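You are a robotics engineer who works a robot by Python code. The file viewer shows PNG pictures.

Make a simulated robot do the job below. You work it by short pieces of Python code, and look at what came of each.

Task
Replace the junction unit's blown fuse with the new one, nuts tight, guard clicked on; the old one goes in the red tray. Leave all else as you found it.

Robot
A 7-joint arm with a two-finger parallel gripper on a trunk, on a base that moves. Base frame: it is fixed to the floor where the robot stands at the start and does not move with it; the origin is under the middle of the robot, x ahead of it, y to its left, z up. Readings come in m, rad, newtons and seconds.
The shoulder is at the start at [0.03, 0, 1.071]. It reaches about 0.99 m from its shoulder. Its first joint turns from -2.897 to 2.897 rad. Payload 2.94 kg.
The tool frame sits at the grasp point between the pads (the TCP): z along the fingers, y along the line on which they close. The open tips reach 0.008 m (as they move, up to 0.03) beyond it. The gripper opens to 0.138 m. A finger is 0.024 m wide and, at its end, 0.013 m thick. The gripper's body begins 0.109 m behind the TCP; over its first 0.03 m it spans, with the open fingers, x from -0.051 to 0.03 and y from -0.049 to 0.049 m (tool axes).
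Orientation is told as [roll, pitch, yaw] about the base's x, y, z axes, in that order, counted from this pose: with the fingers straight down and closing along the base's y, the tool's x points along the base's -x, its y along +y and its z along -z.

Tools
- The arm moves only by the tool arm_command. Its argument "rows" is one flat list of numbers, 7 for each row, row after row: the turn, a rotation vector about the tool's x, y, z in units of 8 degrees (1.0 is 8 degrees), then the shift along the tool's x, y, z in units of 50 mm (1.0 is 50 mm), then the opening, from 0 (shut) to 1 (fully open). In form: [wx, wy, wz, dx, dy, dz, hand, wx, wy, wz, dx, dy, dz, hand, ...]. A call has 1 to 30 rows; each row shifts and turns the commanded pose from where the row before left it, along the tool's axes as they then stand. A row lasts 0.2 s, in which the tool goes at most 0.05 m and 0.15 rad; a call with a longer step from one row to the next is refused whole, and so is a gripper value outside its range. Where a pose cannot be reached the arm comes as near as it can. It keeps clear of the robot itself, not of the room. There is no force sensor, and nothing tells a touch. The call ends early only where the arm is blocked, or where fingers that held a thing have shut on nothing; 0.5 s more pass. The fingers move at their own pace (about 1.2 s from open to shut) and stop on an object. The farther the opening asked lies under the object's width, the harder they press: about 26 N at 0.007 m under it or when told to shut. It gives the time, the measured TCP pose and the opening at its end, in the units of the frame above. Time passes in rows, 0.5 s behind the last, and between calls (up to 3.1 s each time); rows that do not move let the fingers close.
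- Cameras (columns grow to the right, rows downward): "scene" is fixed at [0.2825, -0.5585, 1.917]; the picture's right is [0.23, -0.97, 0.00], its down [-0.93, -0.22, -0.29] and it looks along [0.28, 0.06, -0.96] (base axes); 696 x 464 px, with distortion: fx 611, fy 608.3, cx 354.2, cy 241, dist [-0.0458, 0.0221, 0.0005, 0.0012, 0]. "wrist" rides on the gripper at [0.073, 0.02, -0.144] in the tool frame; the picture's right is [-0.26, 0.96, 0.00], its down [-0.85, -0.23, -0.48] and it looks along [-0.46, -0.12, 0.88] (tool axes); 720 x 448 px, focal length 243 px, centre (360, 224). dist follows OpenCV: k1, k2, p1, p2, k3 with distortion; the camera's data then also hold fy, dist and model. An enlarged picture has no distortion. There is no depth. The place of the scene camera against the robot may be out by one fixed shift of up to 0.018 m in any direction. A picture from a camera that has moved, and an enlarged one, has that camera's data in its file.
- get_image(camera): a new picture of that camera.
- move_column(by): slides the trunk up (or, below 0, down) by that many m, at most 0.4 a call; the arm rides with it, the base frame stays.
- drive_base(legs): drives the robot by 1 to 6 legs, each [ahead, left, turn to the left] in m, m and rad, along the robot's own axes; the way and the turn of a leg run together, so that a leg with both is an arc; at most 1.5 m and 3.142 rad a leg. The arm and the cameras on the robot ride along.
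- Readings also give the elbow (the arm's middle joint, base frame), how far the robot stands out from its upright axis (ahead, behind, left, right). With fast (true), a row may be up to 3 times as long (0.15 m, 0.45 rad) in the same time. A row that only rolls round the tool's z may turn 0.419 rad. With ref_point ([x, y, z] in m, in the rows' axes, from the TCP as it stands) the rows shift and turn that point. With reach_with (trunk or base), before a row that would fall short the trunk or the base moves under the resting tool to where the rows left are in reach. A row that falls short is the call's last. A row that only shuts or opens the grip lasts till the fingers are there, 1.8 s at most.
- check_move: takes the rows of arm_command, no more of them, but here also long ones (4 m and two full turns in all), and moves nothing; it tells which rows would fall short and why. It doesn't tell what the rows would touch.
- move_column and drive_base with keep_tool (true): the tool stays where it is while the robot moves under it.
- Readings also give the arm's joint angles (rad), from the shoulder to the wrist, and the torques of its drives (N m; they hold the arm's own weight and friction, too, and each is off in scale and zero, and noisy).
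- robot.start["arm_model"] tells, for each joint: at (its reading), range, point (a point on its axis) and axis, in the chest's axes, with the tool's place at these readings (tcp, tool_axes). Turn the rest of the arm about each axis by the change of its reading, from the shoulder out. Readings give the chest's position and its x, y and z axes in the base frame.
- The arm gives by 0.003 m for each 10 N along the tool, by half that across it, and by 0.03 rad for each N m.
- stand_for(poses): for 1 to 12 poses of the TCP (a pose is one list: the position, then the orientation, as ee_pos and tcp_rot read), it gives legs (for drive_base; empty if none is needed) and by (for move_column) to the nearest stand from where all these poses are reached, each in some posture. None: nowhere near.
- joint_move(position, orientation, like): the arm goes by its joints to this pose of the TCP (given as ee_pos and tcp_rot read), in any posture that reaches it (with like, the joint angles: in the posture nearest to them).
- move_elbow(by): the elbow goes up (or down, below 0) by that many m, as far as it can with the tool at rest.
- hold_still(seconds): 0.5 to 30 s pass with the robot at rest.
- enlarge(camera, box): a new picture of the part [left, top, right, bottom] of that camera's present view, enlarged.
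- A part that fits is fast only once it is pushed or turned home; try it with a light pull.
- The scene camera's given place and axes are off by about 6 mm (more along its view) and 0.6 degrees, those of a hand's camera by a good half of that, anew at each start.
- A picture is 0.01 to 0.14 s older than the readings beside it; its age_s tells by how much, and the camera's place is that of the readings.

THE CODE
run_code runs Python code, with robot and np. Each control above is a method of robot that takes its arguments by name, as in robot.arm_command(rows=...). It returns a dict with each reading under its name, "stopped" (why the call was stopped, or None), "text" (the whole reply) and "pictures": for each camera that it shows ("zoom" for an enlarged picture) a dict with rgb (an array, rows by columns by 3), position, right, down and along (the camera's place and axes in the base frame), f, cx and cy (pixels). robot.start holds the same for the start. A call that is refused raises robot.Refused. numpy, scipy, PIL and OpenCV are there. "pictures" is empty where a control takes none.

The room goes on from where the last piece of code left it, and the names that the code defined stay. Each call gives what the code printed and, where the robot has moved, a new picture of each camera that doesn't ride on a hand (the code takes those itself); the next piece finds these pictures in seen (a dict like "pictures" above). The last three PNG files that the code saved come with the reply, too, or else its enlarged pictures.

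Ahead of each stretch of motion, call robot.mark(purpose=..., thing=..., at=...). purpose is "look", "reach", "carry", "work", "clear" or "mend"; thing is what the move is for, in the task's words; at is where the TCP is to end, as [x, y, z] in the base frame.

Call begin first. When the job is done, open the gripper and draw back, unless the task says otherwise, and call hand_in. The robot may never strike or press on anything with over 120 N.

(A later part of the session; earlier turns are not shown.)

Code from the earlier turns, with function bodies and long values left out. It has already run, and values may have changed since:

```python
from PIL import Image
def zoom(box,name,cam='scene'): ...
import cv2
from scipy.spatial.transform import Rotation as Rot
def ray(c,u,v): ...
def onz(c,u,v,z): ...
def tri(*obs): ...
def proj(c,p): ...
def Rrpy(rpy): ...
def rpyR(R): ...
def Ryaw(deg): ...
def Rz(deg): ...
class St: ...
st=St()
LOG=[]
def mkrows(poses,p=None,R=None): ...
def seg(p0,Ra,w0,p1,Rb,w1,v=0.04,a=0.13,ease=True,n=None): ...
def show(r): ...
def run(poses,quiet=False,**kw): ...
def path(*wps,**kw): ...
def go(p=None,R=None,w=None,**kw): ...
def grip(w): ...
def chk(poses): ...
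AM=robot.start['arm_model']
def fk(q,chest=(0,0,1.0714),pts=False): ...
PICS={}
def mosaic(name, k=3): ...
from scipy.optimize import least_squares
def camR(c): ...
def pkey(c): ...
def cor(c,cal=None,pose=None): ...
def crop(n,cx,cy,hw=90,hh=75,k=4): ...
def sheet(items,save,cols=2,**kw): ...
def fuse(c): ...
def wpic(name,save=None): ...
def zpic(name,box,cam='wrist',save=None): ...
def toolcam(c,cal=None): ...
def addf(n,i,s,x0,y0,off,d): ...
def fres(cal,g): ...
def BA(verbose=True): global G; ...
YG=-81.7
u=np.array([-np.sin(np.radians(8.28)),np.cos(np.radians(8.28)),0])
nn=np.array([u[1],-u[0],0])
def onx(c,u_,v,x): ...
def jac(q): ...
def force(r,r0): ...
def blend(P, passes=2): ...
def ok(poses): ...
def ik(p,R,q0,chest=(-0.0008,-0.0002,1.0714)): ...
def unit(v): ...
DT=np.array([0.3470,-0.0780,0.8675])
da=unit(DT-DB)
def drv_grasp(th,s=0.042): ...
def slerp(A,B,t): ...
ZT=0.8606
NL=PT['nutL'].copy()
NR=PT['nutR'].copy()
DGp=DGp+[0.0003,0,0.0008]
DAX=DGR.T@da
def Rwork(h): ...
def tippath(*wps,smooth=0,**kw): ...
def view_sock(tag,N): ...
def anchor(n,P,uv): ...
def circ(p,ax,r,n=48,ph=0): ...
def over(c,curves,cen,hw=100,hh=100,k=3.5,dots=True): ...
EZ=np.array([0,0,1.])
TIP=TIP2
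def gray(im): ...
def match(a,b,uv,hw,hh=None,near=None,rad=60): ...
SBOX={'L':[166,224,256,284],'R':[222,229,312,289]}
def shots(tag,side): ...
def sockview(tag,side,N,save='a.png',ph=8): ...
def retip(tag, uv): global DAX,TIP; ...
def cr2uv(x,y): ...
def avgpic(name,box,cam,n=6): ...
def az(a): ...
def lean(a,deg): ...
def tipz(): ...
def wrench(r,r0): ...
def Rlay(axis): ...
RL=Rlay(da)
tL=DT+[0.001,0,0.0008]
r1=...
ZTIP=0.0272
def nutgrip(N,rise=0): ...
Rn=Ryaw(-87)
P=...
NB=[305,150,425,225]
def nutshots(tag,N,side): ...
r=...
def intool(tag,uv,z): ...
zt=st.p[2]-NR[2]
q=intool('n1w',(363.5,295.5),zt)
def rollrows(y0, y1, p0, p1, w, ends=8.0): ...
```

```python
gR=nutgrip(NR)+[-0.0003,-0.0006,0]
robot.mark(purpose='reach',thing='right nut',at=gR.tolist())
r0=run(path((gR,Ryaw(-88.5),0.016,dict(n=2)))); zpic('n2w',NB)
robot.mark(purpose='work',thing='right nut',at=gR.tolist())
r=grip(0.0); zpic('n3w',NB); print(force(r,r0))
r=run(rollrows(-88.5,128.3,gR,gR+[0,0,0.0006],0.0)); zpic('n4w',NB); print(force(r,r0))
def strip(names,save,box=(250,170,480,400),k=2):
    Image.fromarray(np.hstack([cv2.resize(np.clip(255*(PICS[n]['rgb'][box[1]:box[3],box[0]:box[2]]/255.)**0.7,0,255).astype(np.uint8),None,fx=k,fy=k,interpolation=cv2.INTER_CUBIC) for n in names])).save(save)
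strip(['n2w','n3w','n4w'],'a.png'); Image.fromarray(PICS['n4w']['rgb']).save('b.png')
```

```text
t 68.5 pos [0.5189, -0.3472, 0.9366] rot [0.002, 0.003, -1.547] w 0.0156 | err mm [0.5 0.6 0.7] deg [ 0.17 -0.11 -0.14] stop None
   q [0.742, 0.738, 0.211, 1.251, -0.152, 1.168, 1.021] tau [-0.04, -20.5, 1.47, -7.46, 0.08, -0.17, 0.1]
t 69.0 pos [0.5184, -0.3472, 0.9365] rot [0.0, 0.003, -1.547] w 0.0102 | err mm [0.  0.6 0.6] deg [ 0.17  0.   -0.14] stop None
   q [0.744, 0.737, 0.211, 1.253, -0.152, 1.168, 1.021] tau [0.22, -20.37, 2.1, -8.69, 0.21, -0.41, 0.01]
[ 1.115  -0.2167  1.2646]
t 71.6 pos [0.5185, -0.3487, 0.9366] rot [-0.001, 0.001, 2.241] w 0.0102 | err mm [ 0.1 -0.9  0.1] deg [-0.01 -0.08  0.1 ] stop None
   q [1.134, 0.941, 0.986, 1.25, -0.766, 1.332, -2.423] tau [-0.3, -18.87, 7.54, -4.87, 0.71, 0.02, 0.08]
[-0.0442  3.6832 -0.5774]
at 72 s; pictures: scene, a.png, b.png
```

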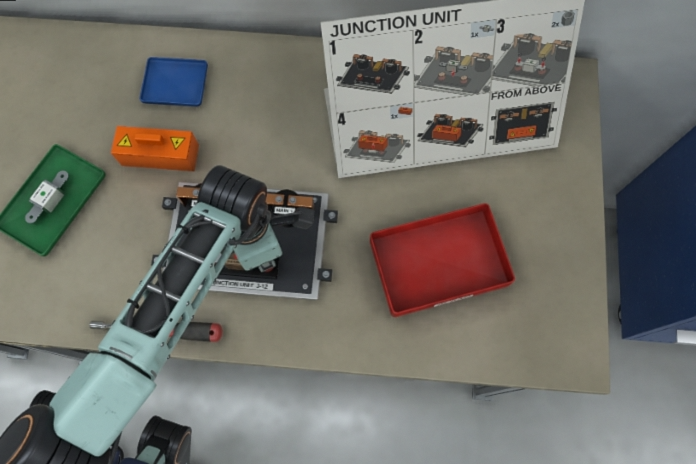

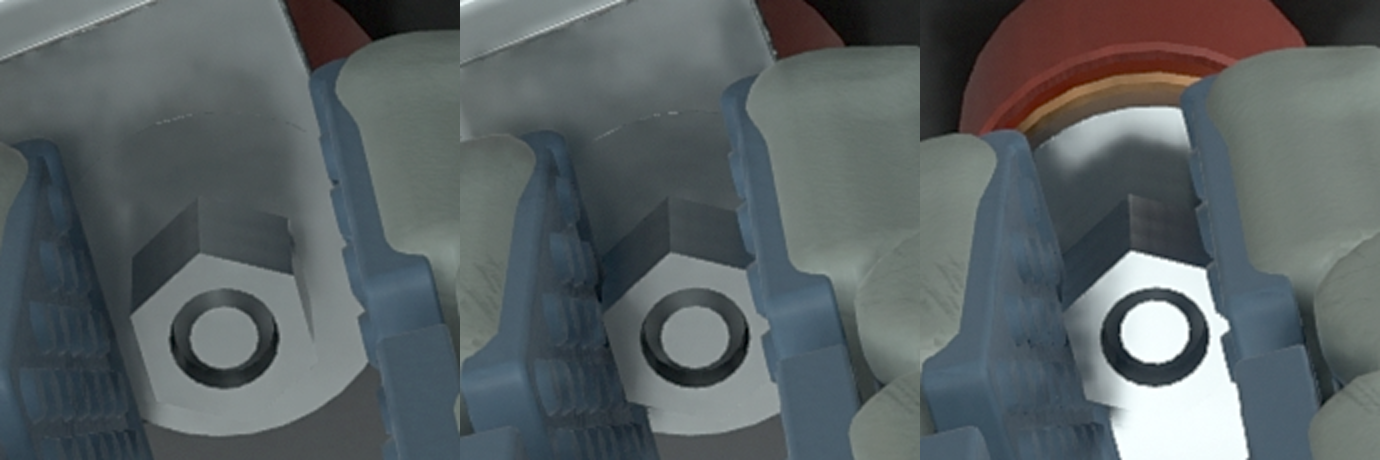

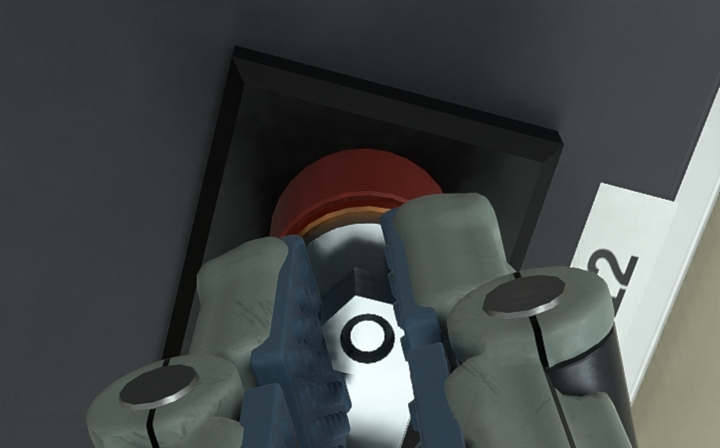

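```python
print(st.last['text'])
YA,YB=-231.7,128.3
def rewind(y0,y1,p,w=0.016,lift=0.0135):
    up=np.array(p)+[0,0,lift]; s=np.sign(y1-y0); n=int(np.ceil((abs(y1-y0)-16)/23.8))
    P=[(st.p.copy(),st.R.copy(),w),(up,Ryaw(y0),w),(up,Ryaw(y0+s*8),w)]
    P+=[(up,Ryaw(y),w) for y in np.linspace(y0+s*8,y1-s*8,n+1)[1:]]+[(up,Ryaw(y1),w),(np.array(p)+[0,0,lift*0.3],Ryaw(y1),w),(np.array(p),Ryaw(y1),w)]
    return P
P=rewind(YB,YA,st.p); 
if ok(P):
    r0=run(P); zpic('n5w',NB)
    print(ok(rollrows(YA,YB,st.p,st.p+[0,0,0.001],0.0)))
    strip(['n2w','n4w','n5w'],'a.png'); Image.fromarray(PICS['n5w']['rgb']).save('b.png')
```

```text
clock: 71.6
ee_pos: [0.5185, -0.3487, 0.9366]
tcp_rot: [-0.001, 0.001, 2.241]
width: 0.0102
joint angles: [1.134, 0.941, 0.986, 1.25, -0.766, 1.332, -2.423]
joint torques: [-0.3, -18.87, 7.54, -4.87, 0.71, 0.02, 0.08]
elbow: [0.1829, -0.2632, 1.2655]
joints allow a turn about the tool's z of: [6.283, -0.698]
trunk travel left (down, up): [-0.291, 0.162]
robot x, y, heading: [-0.0032, -0.0018, -0.001]
stands out: [0.575, 0.283, 0.283, 0.439]
chest position: [-0.0001, -0.0007, 1.0709]
chest axes: [[1.0, 0.0001, -0.0001], [-0.0001, 1.0, 0.0003], [0.0001, -0.0003, 1.0]]
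t 76.8 pos [0.5175, -0.3476, 0.9379] rot [-0.005, -0.001, 2.242] w 0.0162 | err mm [-0.9  0.2  1.4] deg [ 0.22 -0.19  0.16] stop None
   q [0.115, 0.92, -0.949, 1.253, 0.737, 1.318, 3.004] tau [0.2, -19.78, -5.53, -5.82, -0.08, -0.17, 0.03]
True
at 77 s; pictures: scene, a.png, b.png
```

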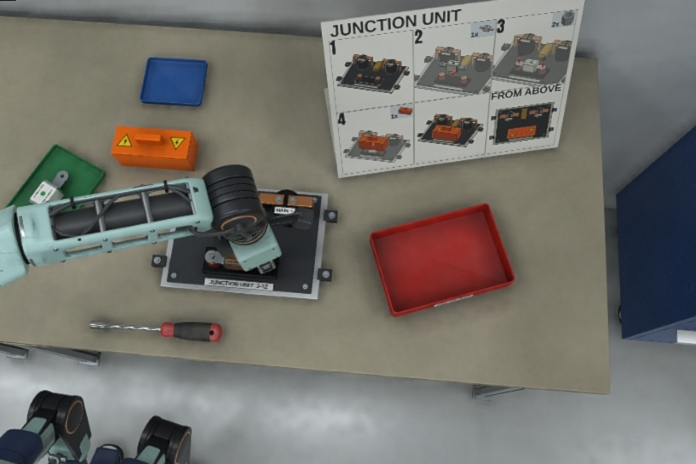

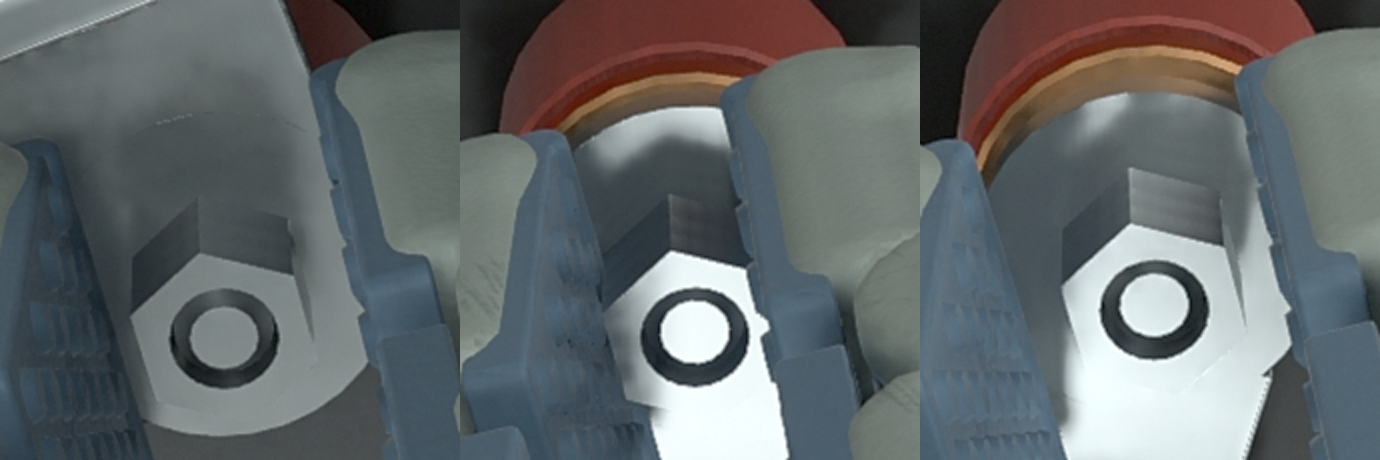

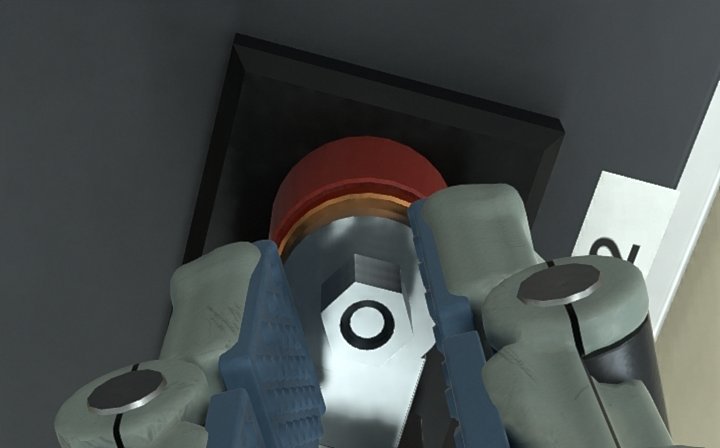

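```python
print(proj(toolcam('n5w'),[0,0,0.0204]))
CR_=gR.copy(); rise=0.0006; ARR=np.array([0.0005,-0.0005,-0.0007]); names=[]
def stroke(C,rise,d,y0,y1,arr=ARR):
    p0=C+[0,0,rise]; p1=C+[0,0,rise+d]
    P=[(p0+arr,Ryaw(y0),st.w)] if np.linalg.norm(p0+arr-st.p)>1e-5 else []
    P+=[(p0+arr,Ryaw(y0),0.0)]+rollrows(y0,y1,p0,p1,0.0)
    return P
for i in range(3):
    if i>0: run(rewind(YB,YA,CR_+[0,0,rise]+ARR),quiet=True); zpic('o%d'%i,NB)
    r=run(stroke(CR_,rise,0.001,YA,YB)); rise+=0.001
    zpic('e%d'%i,NB); names.append('e%d'%i)
    if r['stopped'] or not 0.008<r['width']<0.012: break
strip(names,'a.png'); strip(['n5w','o1','o2'],'b.png')
```

```text
[366.2302 334.0402]
t 81.2 pos [0.5197, -0.349, 0.9367] rot [0.002, -0.001, 2.242] w 0.01 | err mm [ 1.3 -1.2 -0.8] deg [-0.03  0.13  0.16] stop None
   q [0.82, 0.754, 0.349, 1.246, -0.257, 1.187, -2.705] tau [-0.61, -20.78, 3.76, -7.97, 0.62, 0.57, -0.01]
t 90.3 pos [0.5193, -0.3467, 0.9383] rot [0.001, 0.001, 2.242] w 0.01 | err mm [ 0.9  1.1 -0.2] deg [-0.08  0.01  0.16] stop None
   q [0.817, 0.75, 0.34, 1.25, -0.251, 1.183, -2.705] tau [0.14, -21.46, 2.54, -8.32, 0.19, -0.28, 0.07]
t 99.4 pos [0.5194, -0.3475, 0.939] rot [-0.004, 0.004, 2.239] w 0.0097 | err mm [ 1.   0.3 -0.5] deg [-0.04 -0.32 -0.01] stop None
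   q [0.82, 0.745, 0.344, 1.255, -0.248, 1.178, -2.707] tau [-0.88, -21.63, 3.41, -7.54, 0.68, 0.22, 0.08]
at 99 s; pictures: scene, a.png, b.png
```

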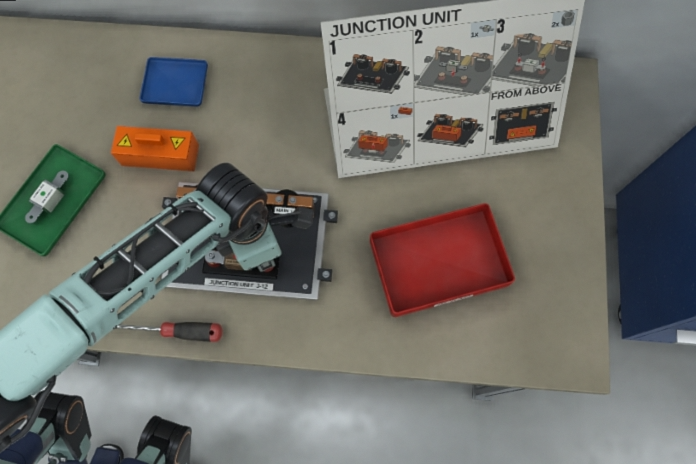

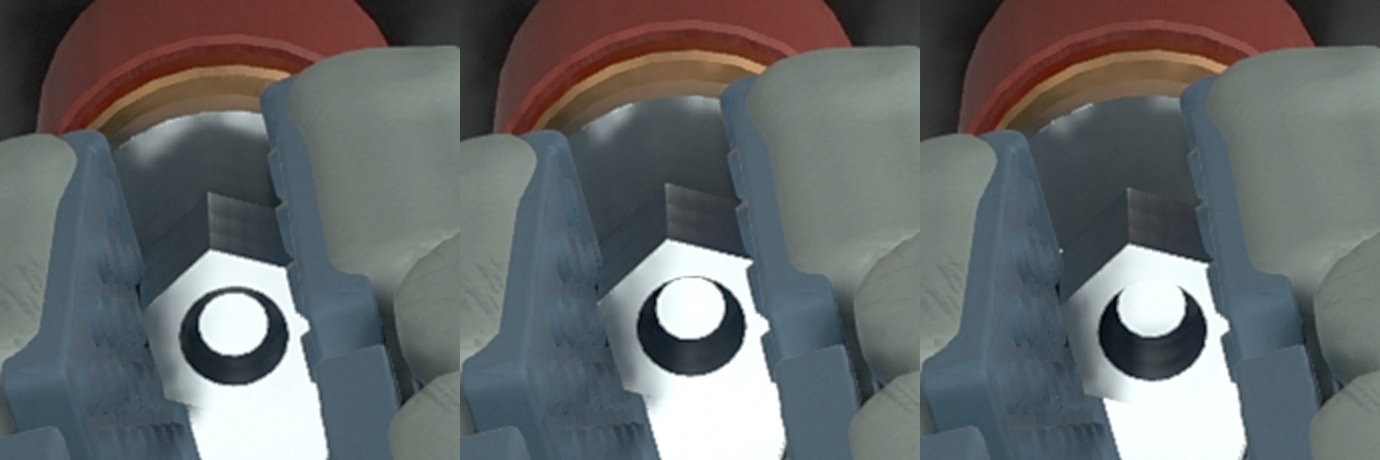

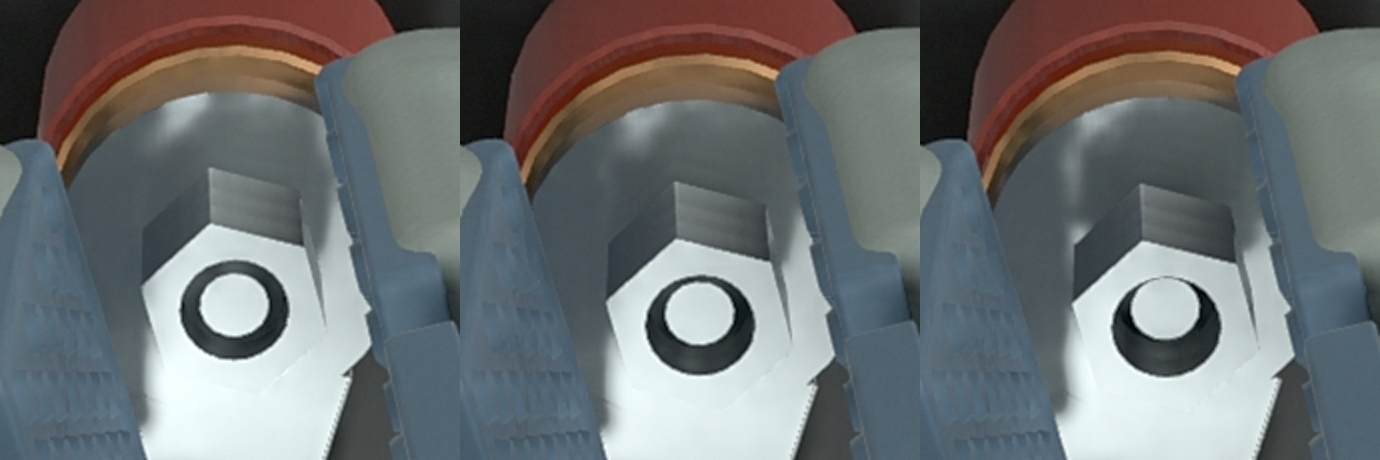

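```python
from scipy import ndimage as ndi
def bore(tag,seed=(366,348)):
    g=cv2.resize(gray(PICS[tag]['rgb'])[280:390,315:415],None,fx=4,fy=4,interpolation=cv2.INTER_CUBIC)
    th=0.5*(np.percentile(g[120:360,110:300],85)+np.percentile(g[120:360,110:300],8))
    lab,n=ndi.label(g<th); best=None
    for i,sl in enumerate(ndi.find_objects(lab)):
        w_=(sl[1].stop-sl[1].start)/4
        if 46<w_<62 and sl[0].start>0 and sl[0].stop<g.shape[0] and sl[1].start>0 and sl[1].stop<g.shape[1]: best=(i+1,sl)
    if best is None: return None
    i,sl=best; m=lab==i; cx=(sl[1].start+sl[1].stop)//2; L=[]
    for x in range(cx-8,cx+9):
        ys=np.nonzero(m[:,x])[0]; b=ys.max(); a=b
        while m[a-1,x]: a-=1
        L.append((b-a+1)/4)
    return np.array([315+cx/4,280+sl[0].stop/4-24.7]),round((np.mean(L)-9)/3.25,2)
for n in ['n2w','n4w','n5w','e0','o1','e1','o2','e2']: print(n,bore(n))
names=[];on=[]; last=bore('e2')[1]
for i in range(3,6):
    run(rewind(YB,YA,CR_+[0,0,rise]+ARR),quiet=True); zpic('o%d'%i,NB); on.append('o%d'%i); print('open',bore('o%d'%i))
    r=run(stroke(CR_,rise,0.002,YA,YB)); rise+=0.001
    zpic('e%d'%i,NB); names.append('e%d'%i); b=bore('e%d'%i); print('end',b)
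    if r['stopped'] or not 0.008<r['width']<0.012 or b is None or abs(b[1]-last-1)>0.35: break
    last=b[1]
strip(names,'a.png'); strip(on,'b.png')
```

```text
n2w (array([362. , 339.8]), np.float64(0.33))
n4w None
n5w (array([367.25, 325.55]), np.float64(0.82))
e0 None
o1 (array([370.25, 333.05]), np.float64(1.95))
e1 None
o2 (array([373.25, 333.8 ]), np.float64(3.15))
e2 None
Traceback (most recent call last):
  File "code55", line 18, in <module>
    names=[];on=[]; last=bore('e2')[1]
                         ~~~~~~~~~~^^^
TypeError: 'NoneType' object is not subscriptable
at 99 s; pictures: none, as the robot has not moved
```

```python
def bore(tag):
    g=cv2.resize(gray(PICS[tag]['rgb'])[280:390,315:415],None,fx=4,fy=4,interpolation=cv2.INTER_CUBIC)
    hi,lo=np.percentile(g[120:360,110:300],85),np.percentile(g[120:360,110:300],8)
    for fr in (0.5,0.4,0.3,0.22,0.15):
        m0=ndi.binary_opening(g<lo+fr*(hi-lo),iterations=2); lab,n=ndi.label(m0); best=None
        for i,sl in enumerate(ndi.find_objects(lab)):
            w_=(sl[1].stop-sl[1].start)/4
            if 46<w_<62 and sl[0].start>0 and sl[0].stop<g.shape[0] and sl[1].start>0 and sl[1].stop<g.shape[1]: best=(i+1,sl)
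        if best: break
    if best is None: return None
    i,sl=best; m=lab==i; cx=(sl[1].start+sl[1].stop)//2; L=[]
    for x in range(cx-8,cx+9):
        ys=np.nonzero(m[:,x])[0]; b=ys.max(); a=b
        while m[a-1,x]: a-=1
        L.append((b-a+1)/4)
    return np.array([315+cx/4,280+sl[0].stop/4-25.2]),round(float((np.mean(L)-9.3)/3.3),2)
for n in ['n2w','n4w','n5w','e0','o1','e1','o2','e2']: print(n,bore(n))
```

```text
n2w (array([362. , 339.3]), 0.23)
n4w (array([367. , 338.3]), 0.74)
n5w (array([367.25, 325.05]), 0.72)
e0 (array([366.5 , 337.55]), 1.67)
o1 (array([370.25, 332.55]), 1.83)
e1 (array([365.5 , 332.55]), 2.62)
o2 (array([373.25, 333.3 ]), 3.02)
e2 (array([365.75, 335.05]), 3.73)
at 99 s; pictures: none, as the robot has not moved
```

```python
names=[];on=[]; last=bore('e2')[1]
for i in range(3,7):
    run(rewind(YB,YA,CR_+[0,0,rise]+ARR),quiet=True); zpic('o%d'%i,NB); on.append('o%d'%i); print('open',bore('o%d'%i))
    r=run(stroke(CR_,rise,0.002,YA,YB)); rise+=0.001
    zpic('e%d'%i,NB); names.append('e%d'%i); b=bore('e%d'%i); print('end',b)
    if r['stopped'] or not 0.008<r['width']<0.012 or b is None or abs(b[1]-last-1)>0.35: break
    last=b[1]
strip(names[-3:],'a.png'); strip(on[-3:],'b.png'); print(rise)
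```

```text
open (array([371.5 , 330.55]), 4.1)
t 108.5 pos [0.5195, -0.3467, 0.9408] rot [-0.001, 0.003, 2.242] w 0.0099 | err mm [ 1.1  1.1 -0.7] deg [-0.1  -0.15  0.16] stop None
   q [0.812, 0.744, 0.33, 1.251, -0.237, 1.183, -2.714] tau [-0.82, -21.42, 2.71, -8.4, 0.18, -0.16, -0.01]
end (array([365.5, 331.8]), 4.77)
open (array([368.5 , 332.55]), 6.69)
t 117.9 pos [0.5186, -0.3479, 0.9449] rot [-0.001, 0.001, 2.242] w 0.0101 | err mm [ 0.2 -0.1  2.4] deg [-0.01 -0.08  0.16] stop None
   q [0.813, 0.744, 0.335, 1.243, -0.241, 1.192, -2.712] tau [-0.24, -20.3, 2.06, -7.91, 0.04, -0.01, 0.08]
end (array([366.5 , 335.55]), 5.98)
open (array([371.25, 329.05]), 7.37)
t 127.1 pos [0.5189, -0.347, 0.9449] rot [0.0, 0.0, 2.24] w 0.0098 | err mm [0.5 0.8 1.4] deg [0.   0.   0.04] stop None
   q [0.801, 0.742, 0.318, 1.239, -0.229, 1.196, -2.717] tau [-0.13, -19.95, 1.96, -7.27, 0.1, -0.14, 0.06]
end (array([365.25, 330.05]), 5.83)
0.0066
at 127 s; pictures: scene, a.png, b.png
```

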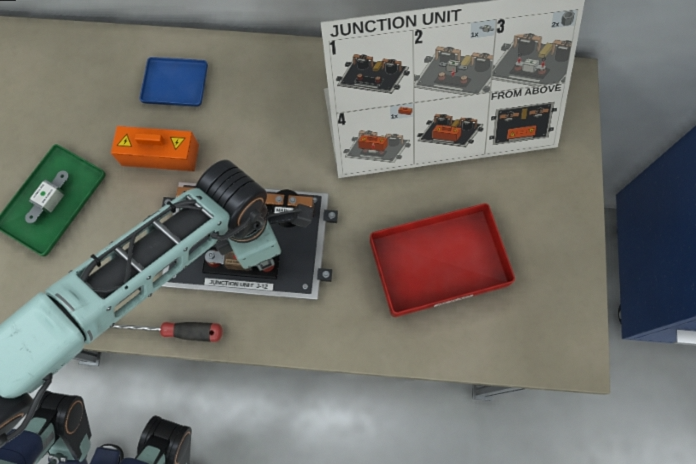

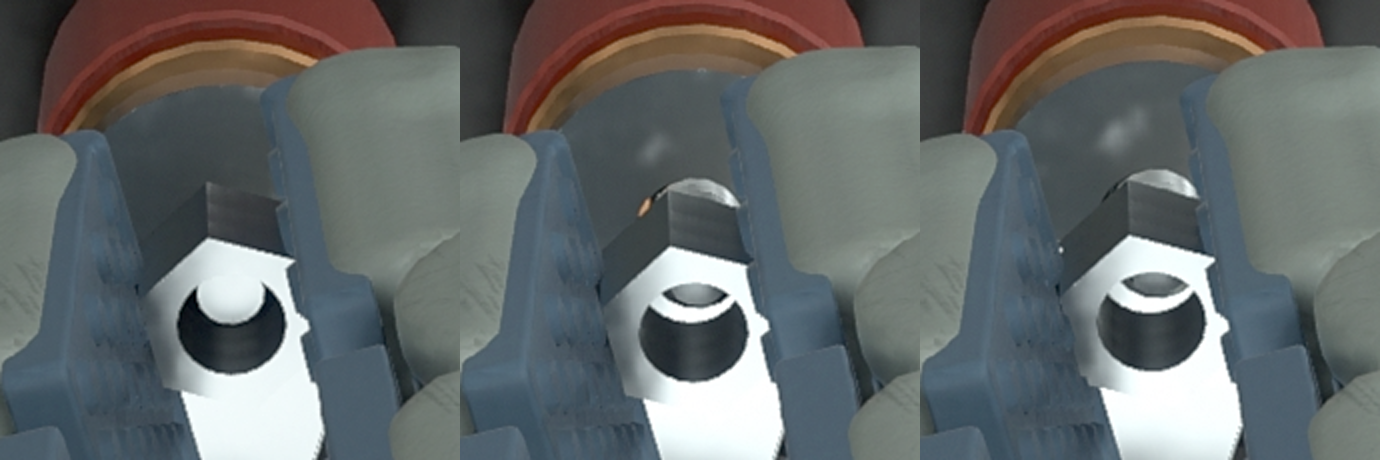

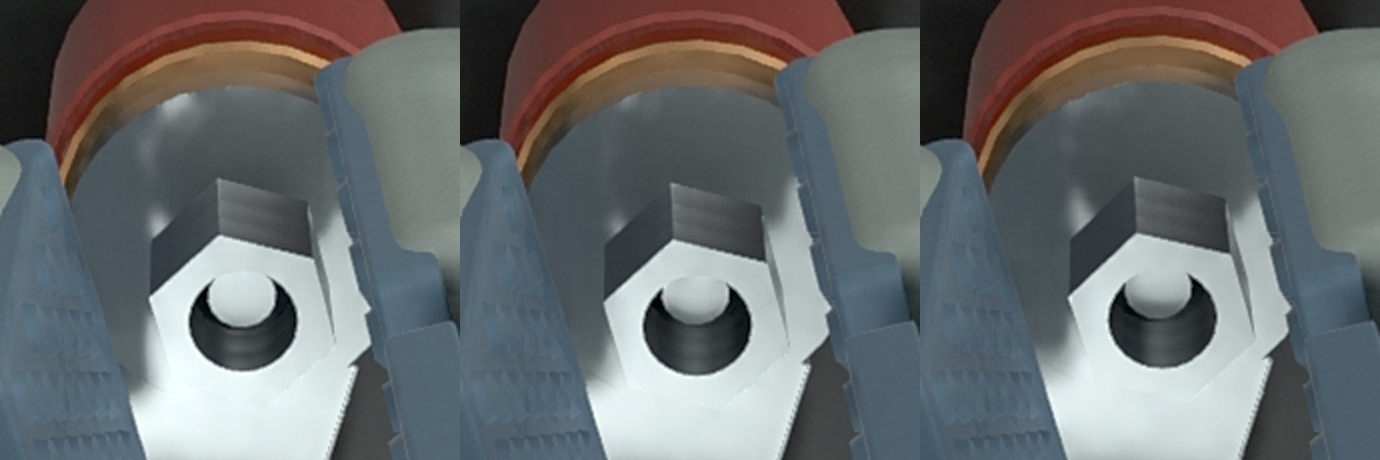

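```python
# nut height from the near corner
T=intool('e5',(250+210/2,170+236/2),0.0213); print(T,[ (h,proj(toolcam('e5'),T+[0,0,h]).round(1)) for h in (0.008,0.0085,0.009,0.0095)],(250+208/2,170+180/2))
PKR=np.array([0.505,-0.085,ZT+0.009+0.0213]); PKL=np.array([0.45,-0.095,ZT+0.009+0.0213]); YPK=8.3
robot.mark(purpose='carry',thing='right nut',at=PKR.tolist())
def yawpath(y0,*wps,a=8.3,v=0.035):
    p,y,w=st.p.copy(),y0,st.w; out=[]
    for wp in wps:
        q,yy,ww=np.array(wp[0],float),wp[1],(w if wp[2] is None else wp[2])
        n=wp[3] if len(wp)>3 else max(1,int(np.ceil(max(np.linalg.norm(q-p)/v,abs(yy-y)/a))))
        out+=[(p+(q-p)*t,Ryaw(y+(yy-y)*t),w+(ww-w)*t) for t in np.arange(1,n+1)/n]; p,y,w=q,yy,ww
    return out
P=yawpath(YB,(st.p+[0,0,0.005],YB,None,1),(st.p+[0,0,0.022],YB-6,None,1),([0.507,-0.20,0.968],60,None),([PKR[0],PKR[1]-0.01,0.935],20,None),(PKR+[0,0,0.012],YPK,None,2),(PKR+[0,0,0.0003],YPK,None,2))
P=P[:2]+blend(P,1)[2:]
if ok(P):
    r1=run(P); zpic('p1',NB,save='a.png')
```

```text
[0.0058 0.0001 0.0213] [(0.008, array([354.1, 263.1])), (0.0085, array([354.1, 261.7])), (0.009, array([354. , 260.2])), (0.0095, array([354. , 258.7]))] (354.0, 260.0)
t 131.4 pos [0.5058, -0.0834, 0.894] rot [0.0, 0.001, 0.142] w 0.0098 | err mm [0.8 1.6 2.8] deg [-0.01  0.06 -0.16] stop None
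   q [0.159, 0.49, -0.021, 1.808, 0.016, 0.843, -0.33] tau [0.16, -15.26, 0.3, -6.1, 0.05, -0.11, -0.04]
at 131 s; pictures: scene, a.png
```

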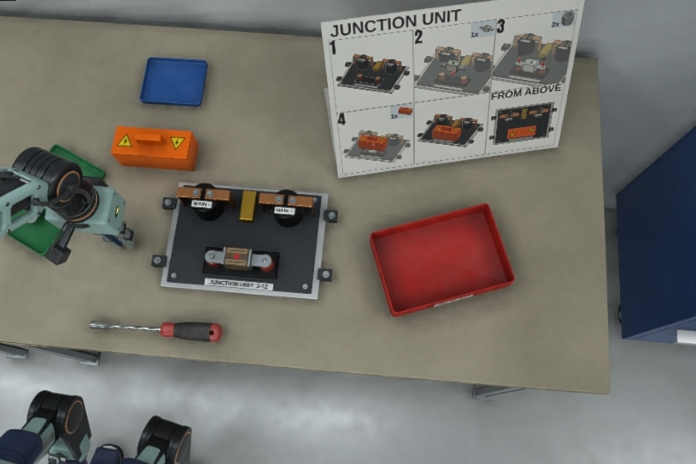

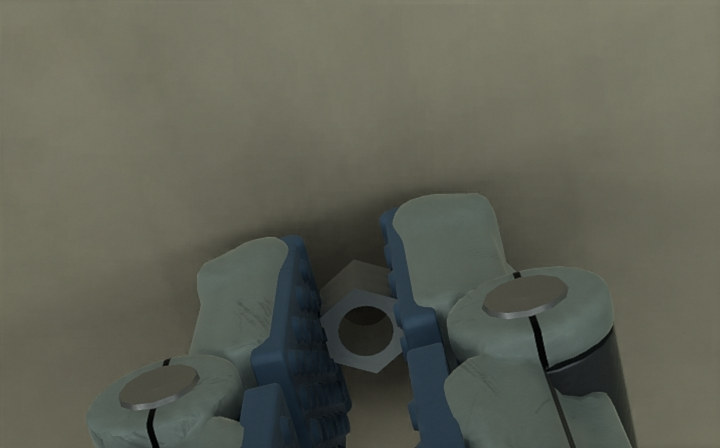

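```python
def gfeat(q):
    R=np.eye(3);t=np.zeros(3);P=[];AX=[]
    for i in range(7):
        ax=unit(AM['axis'][i]);pt=np.array(AM['point'][i]);P.append(R@pt+t);AX.append(R@ax)
        Ri=Rot.from_rotvec(ax*(q[i]-AM['at'][i])).as_matrix();t=t+R@(pt-Ri@pt);R=R@Ri
    tcp=R@np.array(AM['tcp'])+t; Rt=R@np.array(AM['tool_axes']).T
    pts=[(P[3],3),(P[4],4),(P[5],5),(tcp,7),(tcp+Rt@[0.025,0,0.06],7)]
    return np.array([[np.cross(AX[i],p-P[i])[2]*9.81 if i<k else 0 for p,k in pts] for i in range(7)])
def fitg():
    global GM
    L=[l for l in LOG if not (29<l[3]['clock']<40)]
    Fs=np.array([gfeat(l[3]['joint angles']) for l in L]); T=np.array([l[3]['joint torques'] for l in L]); drv=np.array([0.032<l[3]['width']<0.0345 and l[2]==0 for l in L])
    def res(x):
        m=Fs[:,:,:4]@x[:4]+Fs[:,:,4]*x[4]*drv[:,None]
        return np.r_[((m*(1+x[5:12])+x[12:19]-T)/[.5,.6,.5,.4,.15,.15,.06]).ravel(),x[5:12]/0.05,x[:4]/10]
    s=least_squares(res,np.r_[1,1,1,1,0.1,np.zeros(14)],loss='soft_l1'); GM=s.x; print(GM,np.median(np.abs(s.fun)))
def fext(r,drv=False):
    F=gfeat(r['joint angles']); t0=(F[:,:4]@GM[:4]+F[:,4]*GM[4]*drv)*(1+GM[5:12])+GM[12:19]
    return force(r,{'joint torques':t0})
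fitg()
for l in LOG[-14:]: print(l[3]['clock'],fext(l[3]),np.round((np.array(l[3]['ee_pos'])-l[0])*1e3,1),np.round((fk(l[3]['joint angles'],(-0.0003,0,1.071))[0]-l[0])*1e3,1))
print(PICS['p1']['tp'])
```

```text
[ 0.0856  3.1851  0.8228  0.7049  0.0729  0.     -0.0121 -0.0007  0.0095
  0.0263 -0.0237  0.0001  0.1614  0.5197  0.2159  0.7218  0.0275 -0.0326
  0.0304] 0.5623190953767945
71.6 [ 0.1549  2.4349 -0.4963] [ 0.1 -0.9  0.1] [0.5 0.6 0.2]
76.8 [-0.0626 -0.4937 -0.3682] [-0.9  0.2  1.4] [0.7 1.2 1.7]
81.2 [-0.861   2.9274  2.7536] [ 1.3 -1.2 -0.8] [0.6 0.7 0.8]
86.1 [-0.0991 -0.0777 -0.6609] [-0.3  0.9 -0.1] [0.1 1.  0.9]
90.3 [0.9473 0.0604 1.3485] [ 0.9  1.1 -0.2] [-0.3 -0.1  0.1]
95.2 [ 0.187  -0.2449 -0.6305] [0.2 0.3 2.4] [-0.   1.1  0.1]
99.4 [0.1009 2.6554 1.9707] [ 1.   0.3 -0.5] [0.6 1.  0.7]
104.2 [-0.2813 -0.007   0.1733] [0.6 1.9 1.5] [0.8 1.1 2.2]
108.5 [0.7259 0.4593 1.7698] [ 1.1  1.1 -0.7] [ 0.1  1.  -0.5]
113.3 [ 0.2272 -0.3464 -0.3493] [1.1 1.5 1.1] [0.4 1.4 1.1]
117.9 [-0.0356  0.1023  0.2666] [ 0.2 -0.1  2.4] [0.9 0.7 1.5]
122.8 [ 0.0726 -0.1088  0.3308] [ 0.9 -0.   1.4] [0.7 0.9 1.1]
127.1 [ 0.3806  0.0961 -1.3537] [0.5 0.8 1.4] [1.3 1.4 1.7]
131.4 [ 0.2236  0.088  -2.8022] [0.8 1.6 2.8] [1.4 1.  2.4]
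[ 0.5066 -0.0833  0.8936]
at 131 s; pictures: none, as the robot has not moved
```

```python
def show(r):
    R=Rrpy(r['tcp_rot']); e=np.array(r['ee_pos'])-st.p; er=np.degrees(Rot.from_matrix(R@st.R.T).as_rotvec())
    e2=fk(r['joint angles'],(-0.0003,0,1.071))[0]-st.p
    print('t',r['clock'],'pos',r['ee_pos'],'w',r['width'],'| err',np.round(e*1e3,1),'fk',np.round(e2*1e3,1),'deg',np.round(er,2),'F',np.round(fext(r,0.032<r['width']<0.0345 and st.w==0),1),'q7',r['joint angles'][6],'t7',r['joint torques'][6],'stop',r['stopped'])
PKR=st.p.copy()
robot.mark(purpose='clear',thing='right nut',at=(st.p+[0,0,0.03]).tolist())
grip(0.018); zpic('pR',NB,save='c.png')
gL=nutgrip(NL)+[-0.0003,-0.0006,-0.0005]
robot.mark(purpose='reach',thing='left nut',at=gL.tolist())
P=yawpath(YPK,(st.p+[0,0,0.018],YPK,None,1),(st.p+[0,-0.015,0.06],YPK-16,None,2),(gL+[0,0.01,0.024],-82,None),(gL+[0,0,0.012],-88.5,None,1))
P=P[:1]+blend(P,1)[1:]+[(gL+[0,0,0.004],Ryaw(-88.5),0.018),(gL,Ryaw(-88.5),0.018)]
if ok(P):
    r=run(P); zpic('l0',NB,save='a.png'); print(bore('l0'))
    zpic('s_studR',SBOX['R'],'scene',save='b.png')
```

```text
t 131.9 pos [0.5058, -0.0834, 0.8935] w 0.0182 | err [0.8 1.6 2.3] fk [1.  1.  1.4] deg [-0.01  0.06 -0.16] F [ 0.1 -0.1 -0.5] q7 -0.33 t7 0.02 stop None
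t 135.2 pos [0.5059, -0.2562, 0.9363] w 0.0182 | err [0.7 0.4 0.9] fk [ 0.2 -0.2  1.2] deg [ 0.4  -0.05 -0.14] F [0.1 0.2 0.3] q7 0.86 t7 0.03 stop None
(array([364.5 , 332.55]), 0.23)
at 135 s; pictures: scene, c.png, a.png, b.png
```

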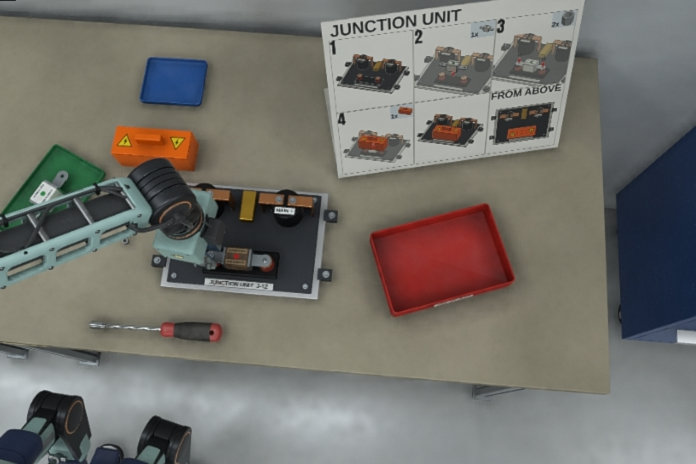

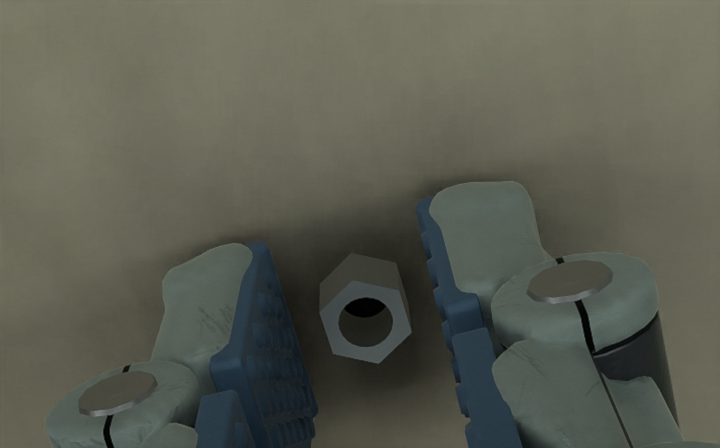

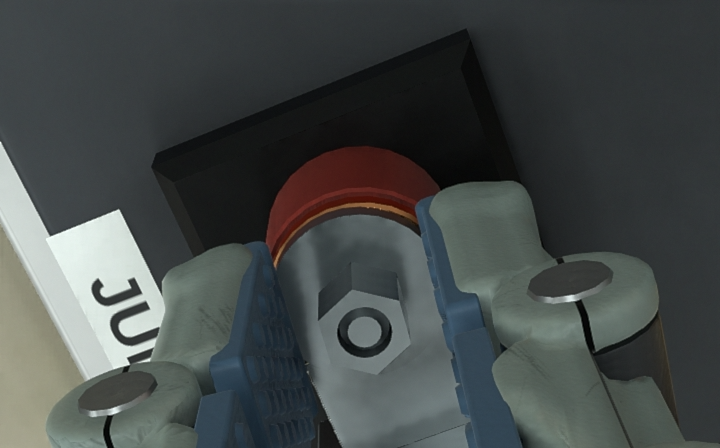

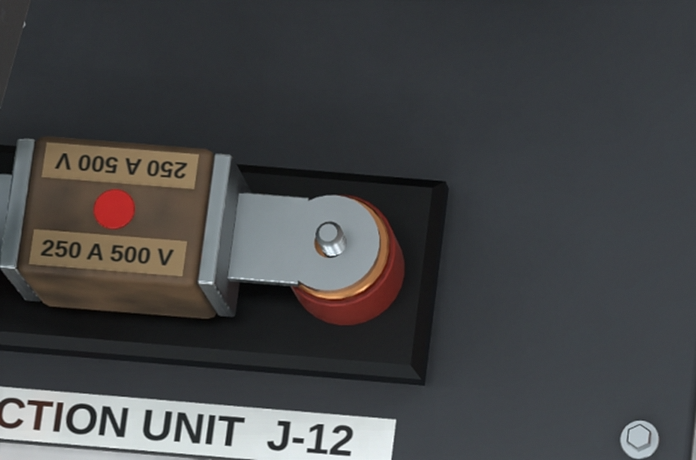

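```python
robot.mark(purpose='work',thing='left nut',at=(gL+[0,0,0.007]).tolist())
CL_=gL.copy(); Z3=np.zeros(3)
r=run(stroke(CL_,0,0.0006,-88.5,YB,arr=Z3)); rise=0.0006; zpic('le',NB); print(bore('le'))
ARRL=np.array([0.0004,-0.0004,-0.0003]); names=['le'];on=[]
for i in range(4):
    P=rewind(YB,YA,CL_+[0,0,rise]+ARRL)
    if i==0 and not ok(P): break
    r=run(P); zpic('lo%d'%i,NB); on.append('lo%d'%i); b=bore('lo%d'%i); print('open',b)
    if r['stopped'] or abs(fext(r)[2])>4 or (b is not None and np.linalg.norm(b[0]-[366,333])>14): break
    r=run(stroke(CL_,rise,0.001,YA,YB,arr=ARRL)); rise+=0.001
    zpic('le%d'%i,NB); names.append('le%d'%i); b=bore('le%d'%i); print('end',b)
    if r['stopped'] or not 0.008<r['width']<0.012: break
strip(names[-3:],'a.png'); print(rise)
if on: strip(on[-3:],'b.png')
```

```text
t 138.4 pos [0.5056, -0.2559, 0.938] w 0.0099 | err [0.4 0.7 2. ] fk [0.6 0.6 1.3] deg [-0.22 -0.1  -0.07] F [-0.   2.4 -1.1] q7 -2.539 t7 0.06 stop None
(array([366.25, 333.05]), 0.55)
t 143.2 pos [0.5049, -0.2556, 0.9378] w 0.0162 | err [-0.7  1.4  2.1] fk [1.1 1.  2.6] deg [ 0.19 -0.14 -0.01] F [-0.  -0.5 -1.1] q7 3.007 t7 -0.02 stop None
open (array([376. , 329.8]), 0.74)
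t 147.6 pos [0.5066, -0.2566, 0.9391] w 0.0098 | err [1.4 0.  2.1] fk [ 0.7 -0.4  1.1] deg [0.05 0.12 0.1 ] F [ 2.4  0.5 -0.7] q7 -2.623 t7 -0.01 stop None
end (array([365.75, 333.05]), 1.58)
t 152.4 pos [0.5062, -0.2562, 0.9383] w 0.0161 | err [0.6 0.8 1.6] fk [0.8 1.  0.7] deg [ 0.14  0.19 -0.13] F [ 0.1 -0.4  0.5] q7 3.004 t7 0.05 stop None
open (array([374.25, 329.05]), 1.91)
t 156.8 pos [0.5047, -0.2558, 0.939] w 0.01 | err [-0.5  0.8  1. ] fk [0.2 0.5 1.8] deg [0.13 0.03 0.16] F [0.5 0.2 1.9] q7 -2.63 t7 0.02 stop None
end (array([365.25, 331.3 ]), 2.58)
t 161.8 pos [0.5059, -0.2559, 0.9392] w 0.0166 | err [0.3 1.1 1.5] fk [0.5 0.5 0.7] deg [ 0.14 -0.18 -0.3 ] F [ 0.1 -0.4 -0.4] q7 3.007 t7 -0.02 stop None
open (array([373.  , 336.05]), 2.9)
t 166.3 pos [0.5065, -0.2573, 0.9406] w 0.0099 | err [ 1.3 -0.7  1.6] fk [0.7 1.  0.9] deg [-0.02 -0.16 -0.01] F [0.1 2.4 2.1] q7 -2.63 t7 -0.01 stop None
end (array([366.25, 336.3 ]), 3.84)
t 171.2 pos [0.5057, -0.2574, 0.9398] w 0.0165 | err [ 0.1 -0.4  1.1] fk [0.4 0.4 2.2] deg [ 0.02 -0.21 -0.01] F [-0.3 -0.1  0.8] q7 3.005 t7 0.03 stop None
open (array([372. , 334.8]), 4.02)
t 175.6 pos [0.5055, -0.2576, 0.9405] w 0.01 | err [ 0.3 -1.   0.5] fk [ 0.6 -0.8  1.2] deg [ 0.01  0.08 -0.24] F [1.3 2.6 2.7] q7 -2.639 t7 0.02 stop None
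end (array([366.5, 336.3]), 4.93)
0.0046
at 176 s; pictures: scene, a.png, b.png
```

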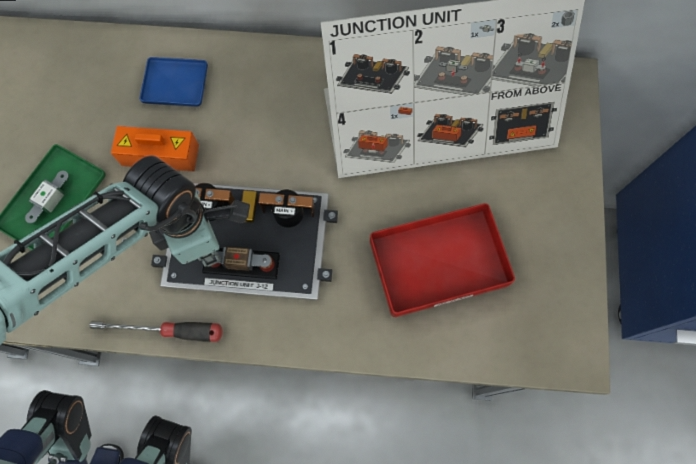

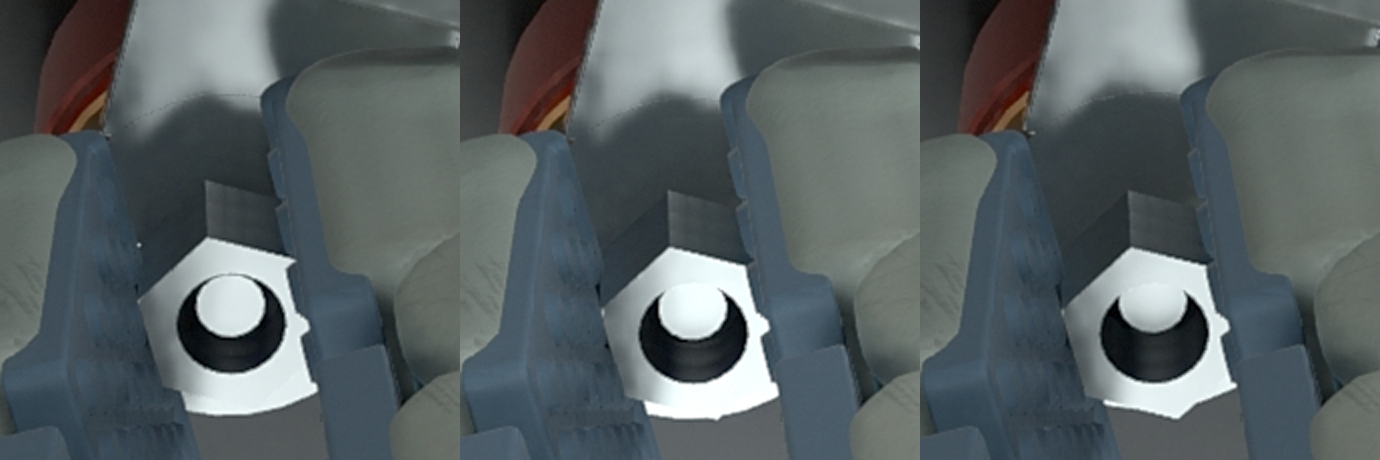

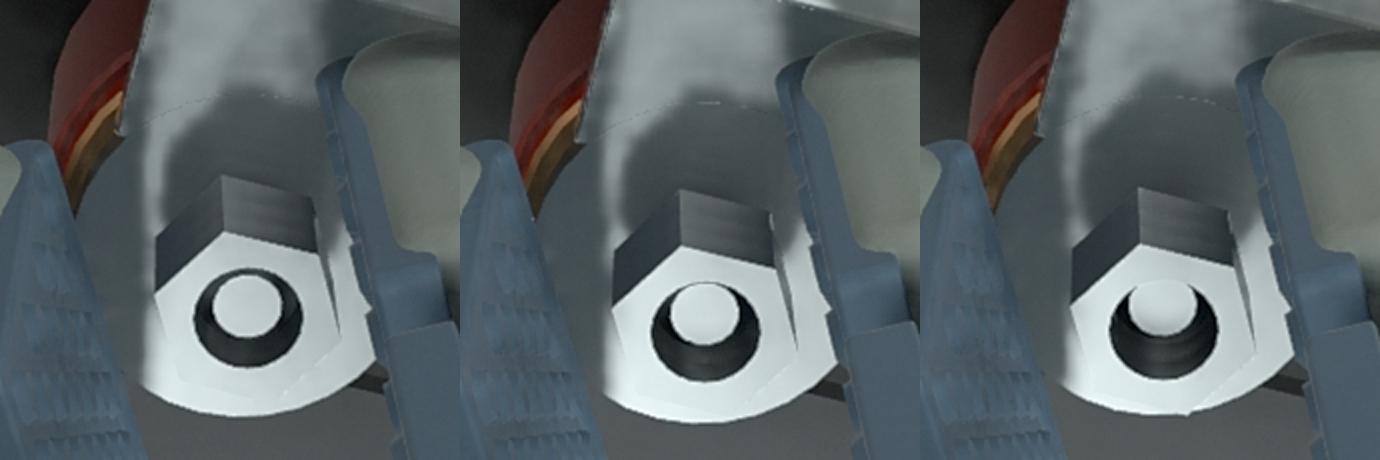

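```python
r=run(rewind(YB,-111.7,CL_+[0,0,rise])); zpic('lo4',NB); print(bore('lo4'))
r=run(stroke(CL_,rise,0.0016,-111.7,8.3,arr=Z3)); zpic('le4',NB); print(bore('le4'))
strip(['le3','lo4','le4'],'a.png')
```

```text
t 179.4 pos [0.5055, -0.2573, 0.9422] w 0.0166 | err [ 0.3 -0.7  2.2] fk [0.6 0.4 1.8] deg [ 0.05 -0.33 -0.2 ] F [ 0.2 -0.2 -0.6] q7 1.145 t7 0.0 stop None
(array([366.5 , 334.55]), 4.98)
t 182.2 pos [0.5072, -0.2565, 0.944] w 0.0101 | err [2.  0.1 2.4] fk [ 0.2 -0.1  1. ] deg [0.21 0.15 0.12] F [ 0.5  0.4 -0.1] q7 -0.73 t7 0.08 stop None
(array([366.75, 334.3 ]), 6.13)
at 182 s; pictures: scene, a.png
```

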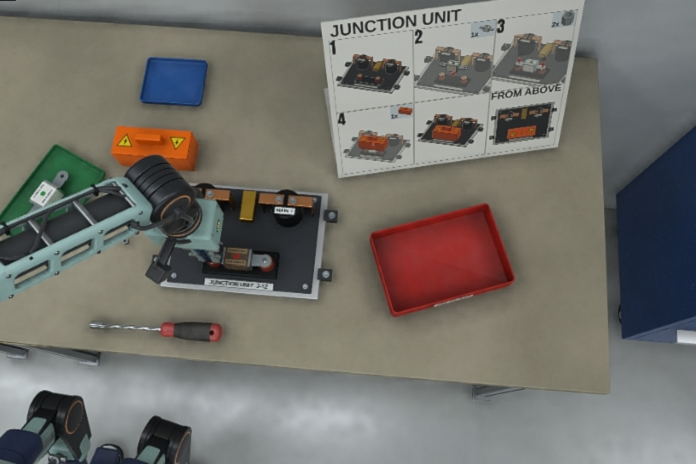

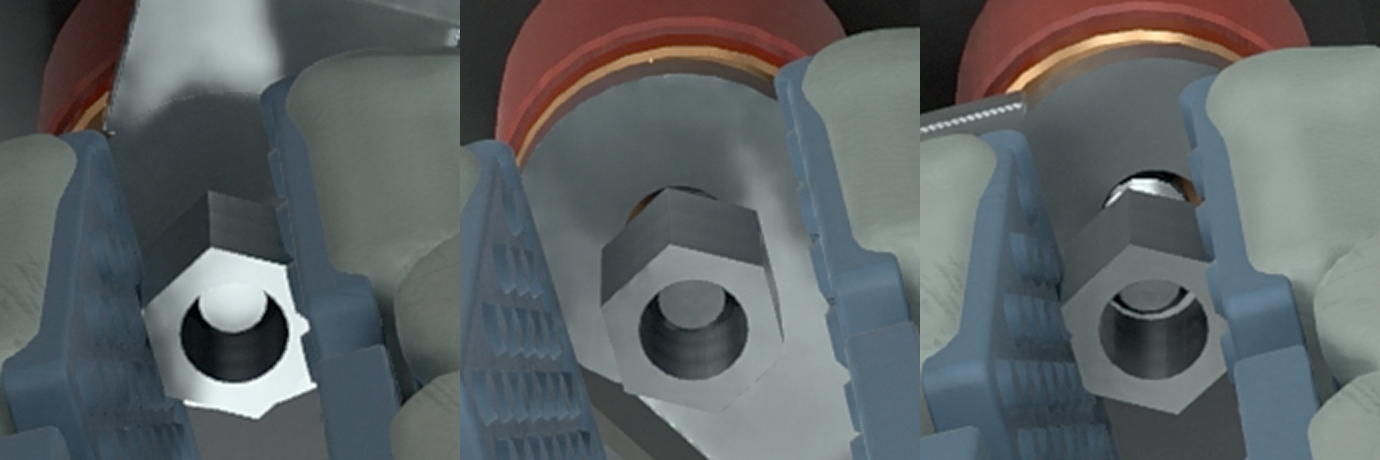

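```python
PKL=np.array([0.455,-0.10,PKR[2]-0.0002])
robot.mark(purpose='carry',thing='left nut',at=PKL.tolist())
P=yawpath(YPK,(st.p+[0,0,0.005],YPK,None,1),(st.p+[0,0.002,0.018],YPK,None,1),([PKL[0]+0.003,PKL[1]-0.012,0.935],YPK,None,5),(PKL+[0,0,0.012],YPK,None,2),(PKL+[0,0,0.0003],YPK,None,2))
P=P[:1]+blend(P,1)[1:]
r=run(P); PKL=st.p.copy()
if fext(r)[2]>-1.2: r=go(st.p-[0,0,0.0008]); PKL=st.p.copy()
robot.mark(purpose='clear',thing='left nut',at=(st.p+[0,0,0.03]).tolist())
grip(0.018); zpic('pL',NB,save='c.png')
FC=(NL+NR)/2; gF=np.array([FC[0]-0.0004,FC[1]-0.0005,0.9196-0.022+0.029-0.001])
robot.mark(purpose='reach',thing='blown fuse',at=gF.tolist())
P=yawpath(YPK,(st.p+[0,0,0.018],YPK,None,1),(st.p+[0.004,-0.015,0.06],YPK-16,0.03,2),(gF+[0,0.01,0.04],-76,0.05),(gF+[0,0,0.026],YG,None,1))
P=P[:1]+blend(P,1)[1:]+[(gF+[0,0,0.011],Ryaw(YG),0.05),(gF+[0,0,0.003],Ryaw(YG),0.046),(gF,Ryaw(YG),0.044)]
FB=[240,105,500,267]
if ok(P):
    r=run(P); zpic('f0',FB,save='a.png'); zpic('f0s',[190,215,300,288],'scene',save='b.png')
```

```text
t 184.9 pos [0.4564, -0.0998, 0.8927] w 0.0101 | err [1.4 0.2 1.4] fk [0.5 0.4 1.2] deg [ 0.39  0.11 -0.16] F [-0.  -0.2 -0.9] q7 -0.445 t7 0.04 stop None
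t 185.1 pos [0.4564, -0.0998, 0.8928] w 0.0101 | err [1.4 0.2 2.3] fk [0.9 0.4 2.8] deg [ 0.39  0.11 -0.16] F [-0.3 -0.  -0.3] q7 -0.445 t7 -0.01 stop None
t 185.7 pos [0.4558, -0.0995, 0.8928] w 0.0171 | err [0.8 0.5 2.3] fk [0.9 1.2 1. ] deg [ 0.39  0.11 -0.16] F [ 0.  -0.  -0.7] q7 -0.445 t7 0.02 stop None
t 189.3 pos [0.5123, -0.3011, 0.9274] w 0.0443 | err [0.6 1.  1.8] fk [0.9 0.5 2.3] deg [ 0.34  0.05 -0.18] F [ 0.3 -0.1 -0.8] q7 0.628 t7 0.01 stop None
at 189 s; pictures: scene, c.png, a.png, b.png
```

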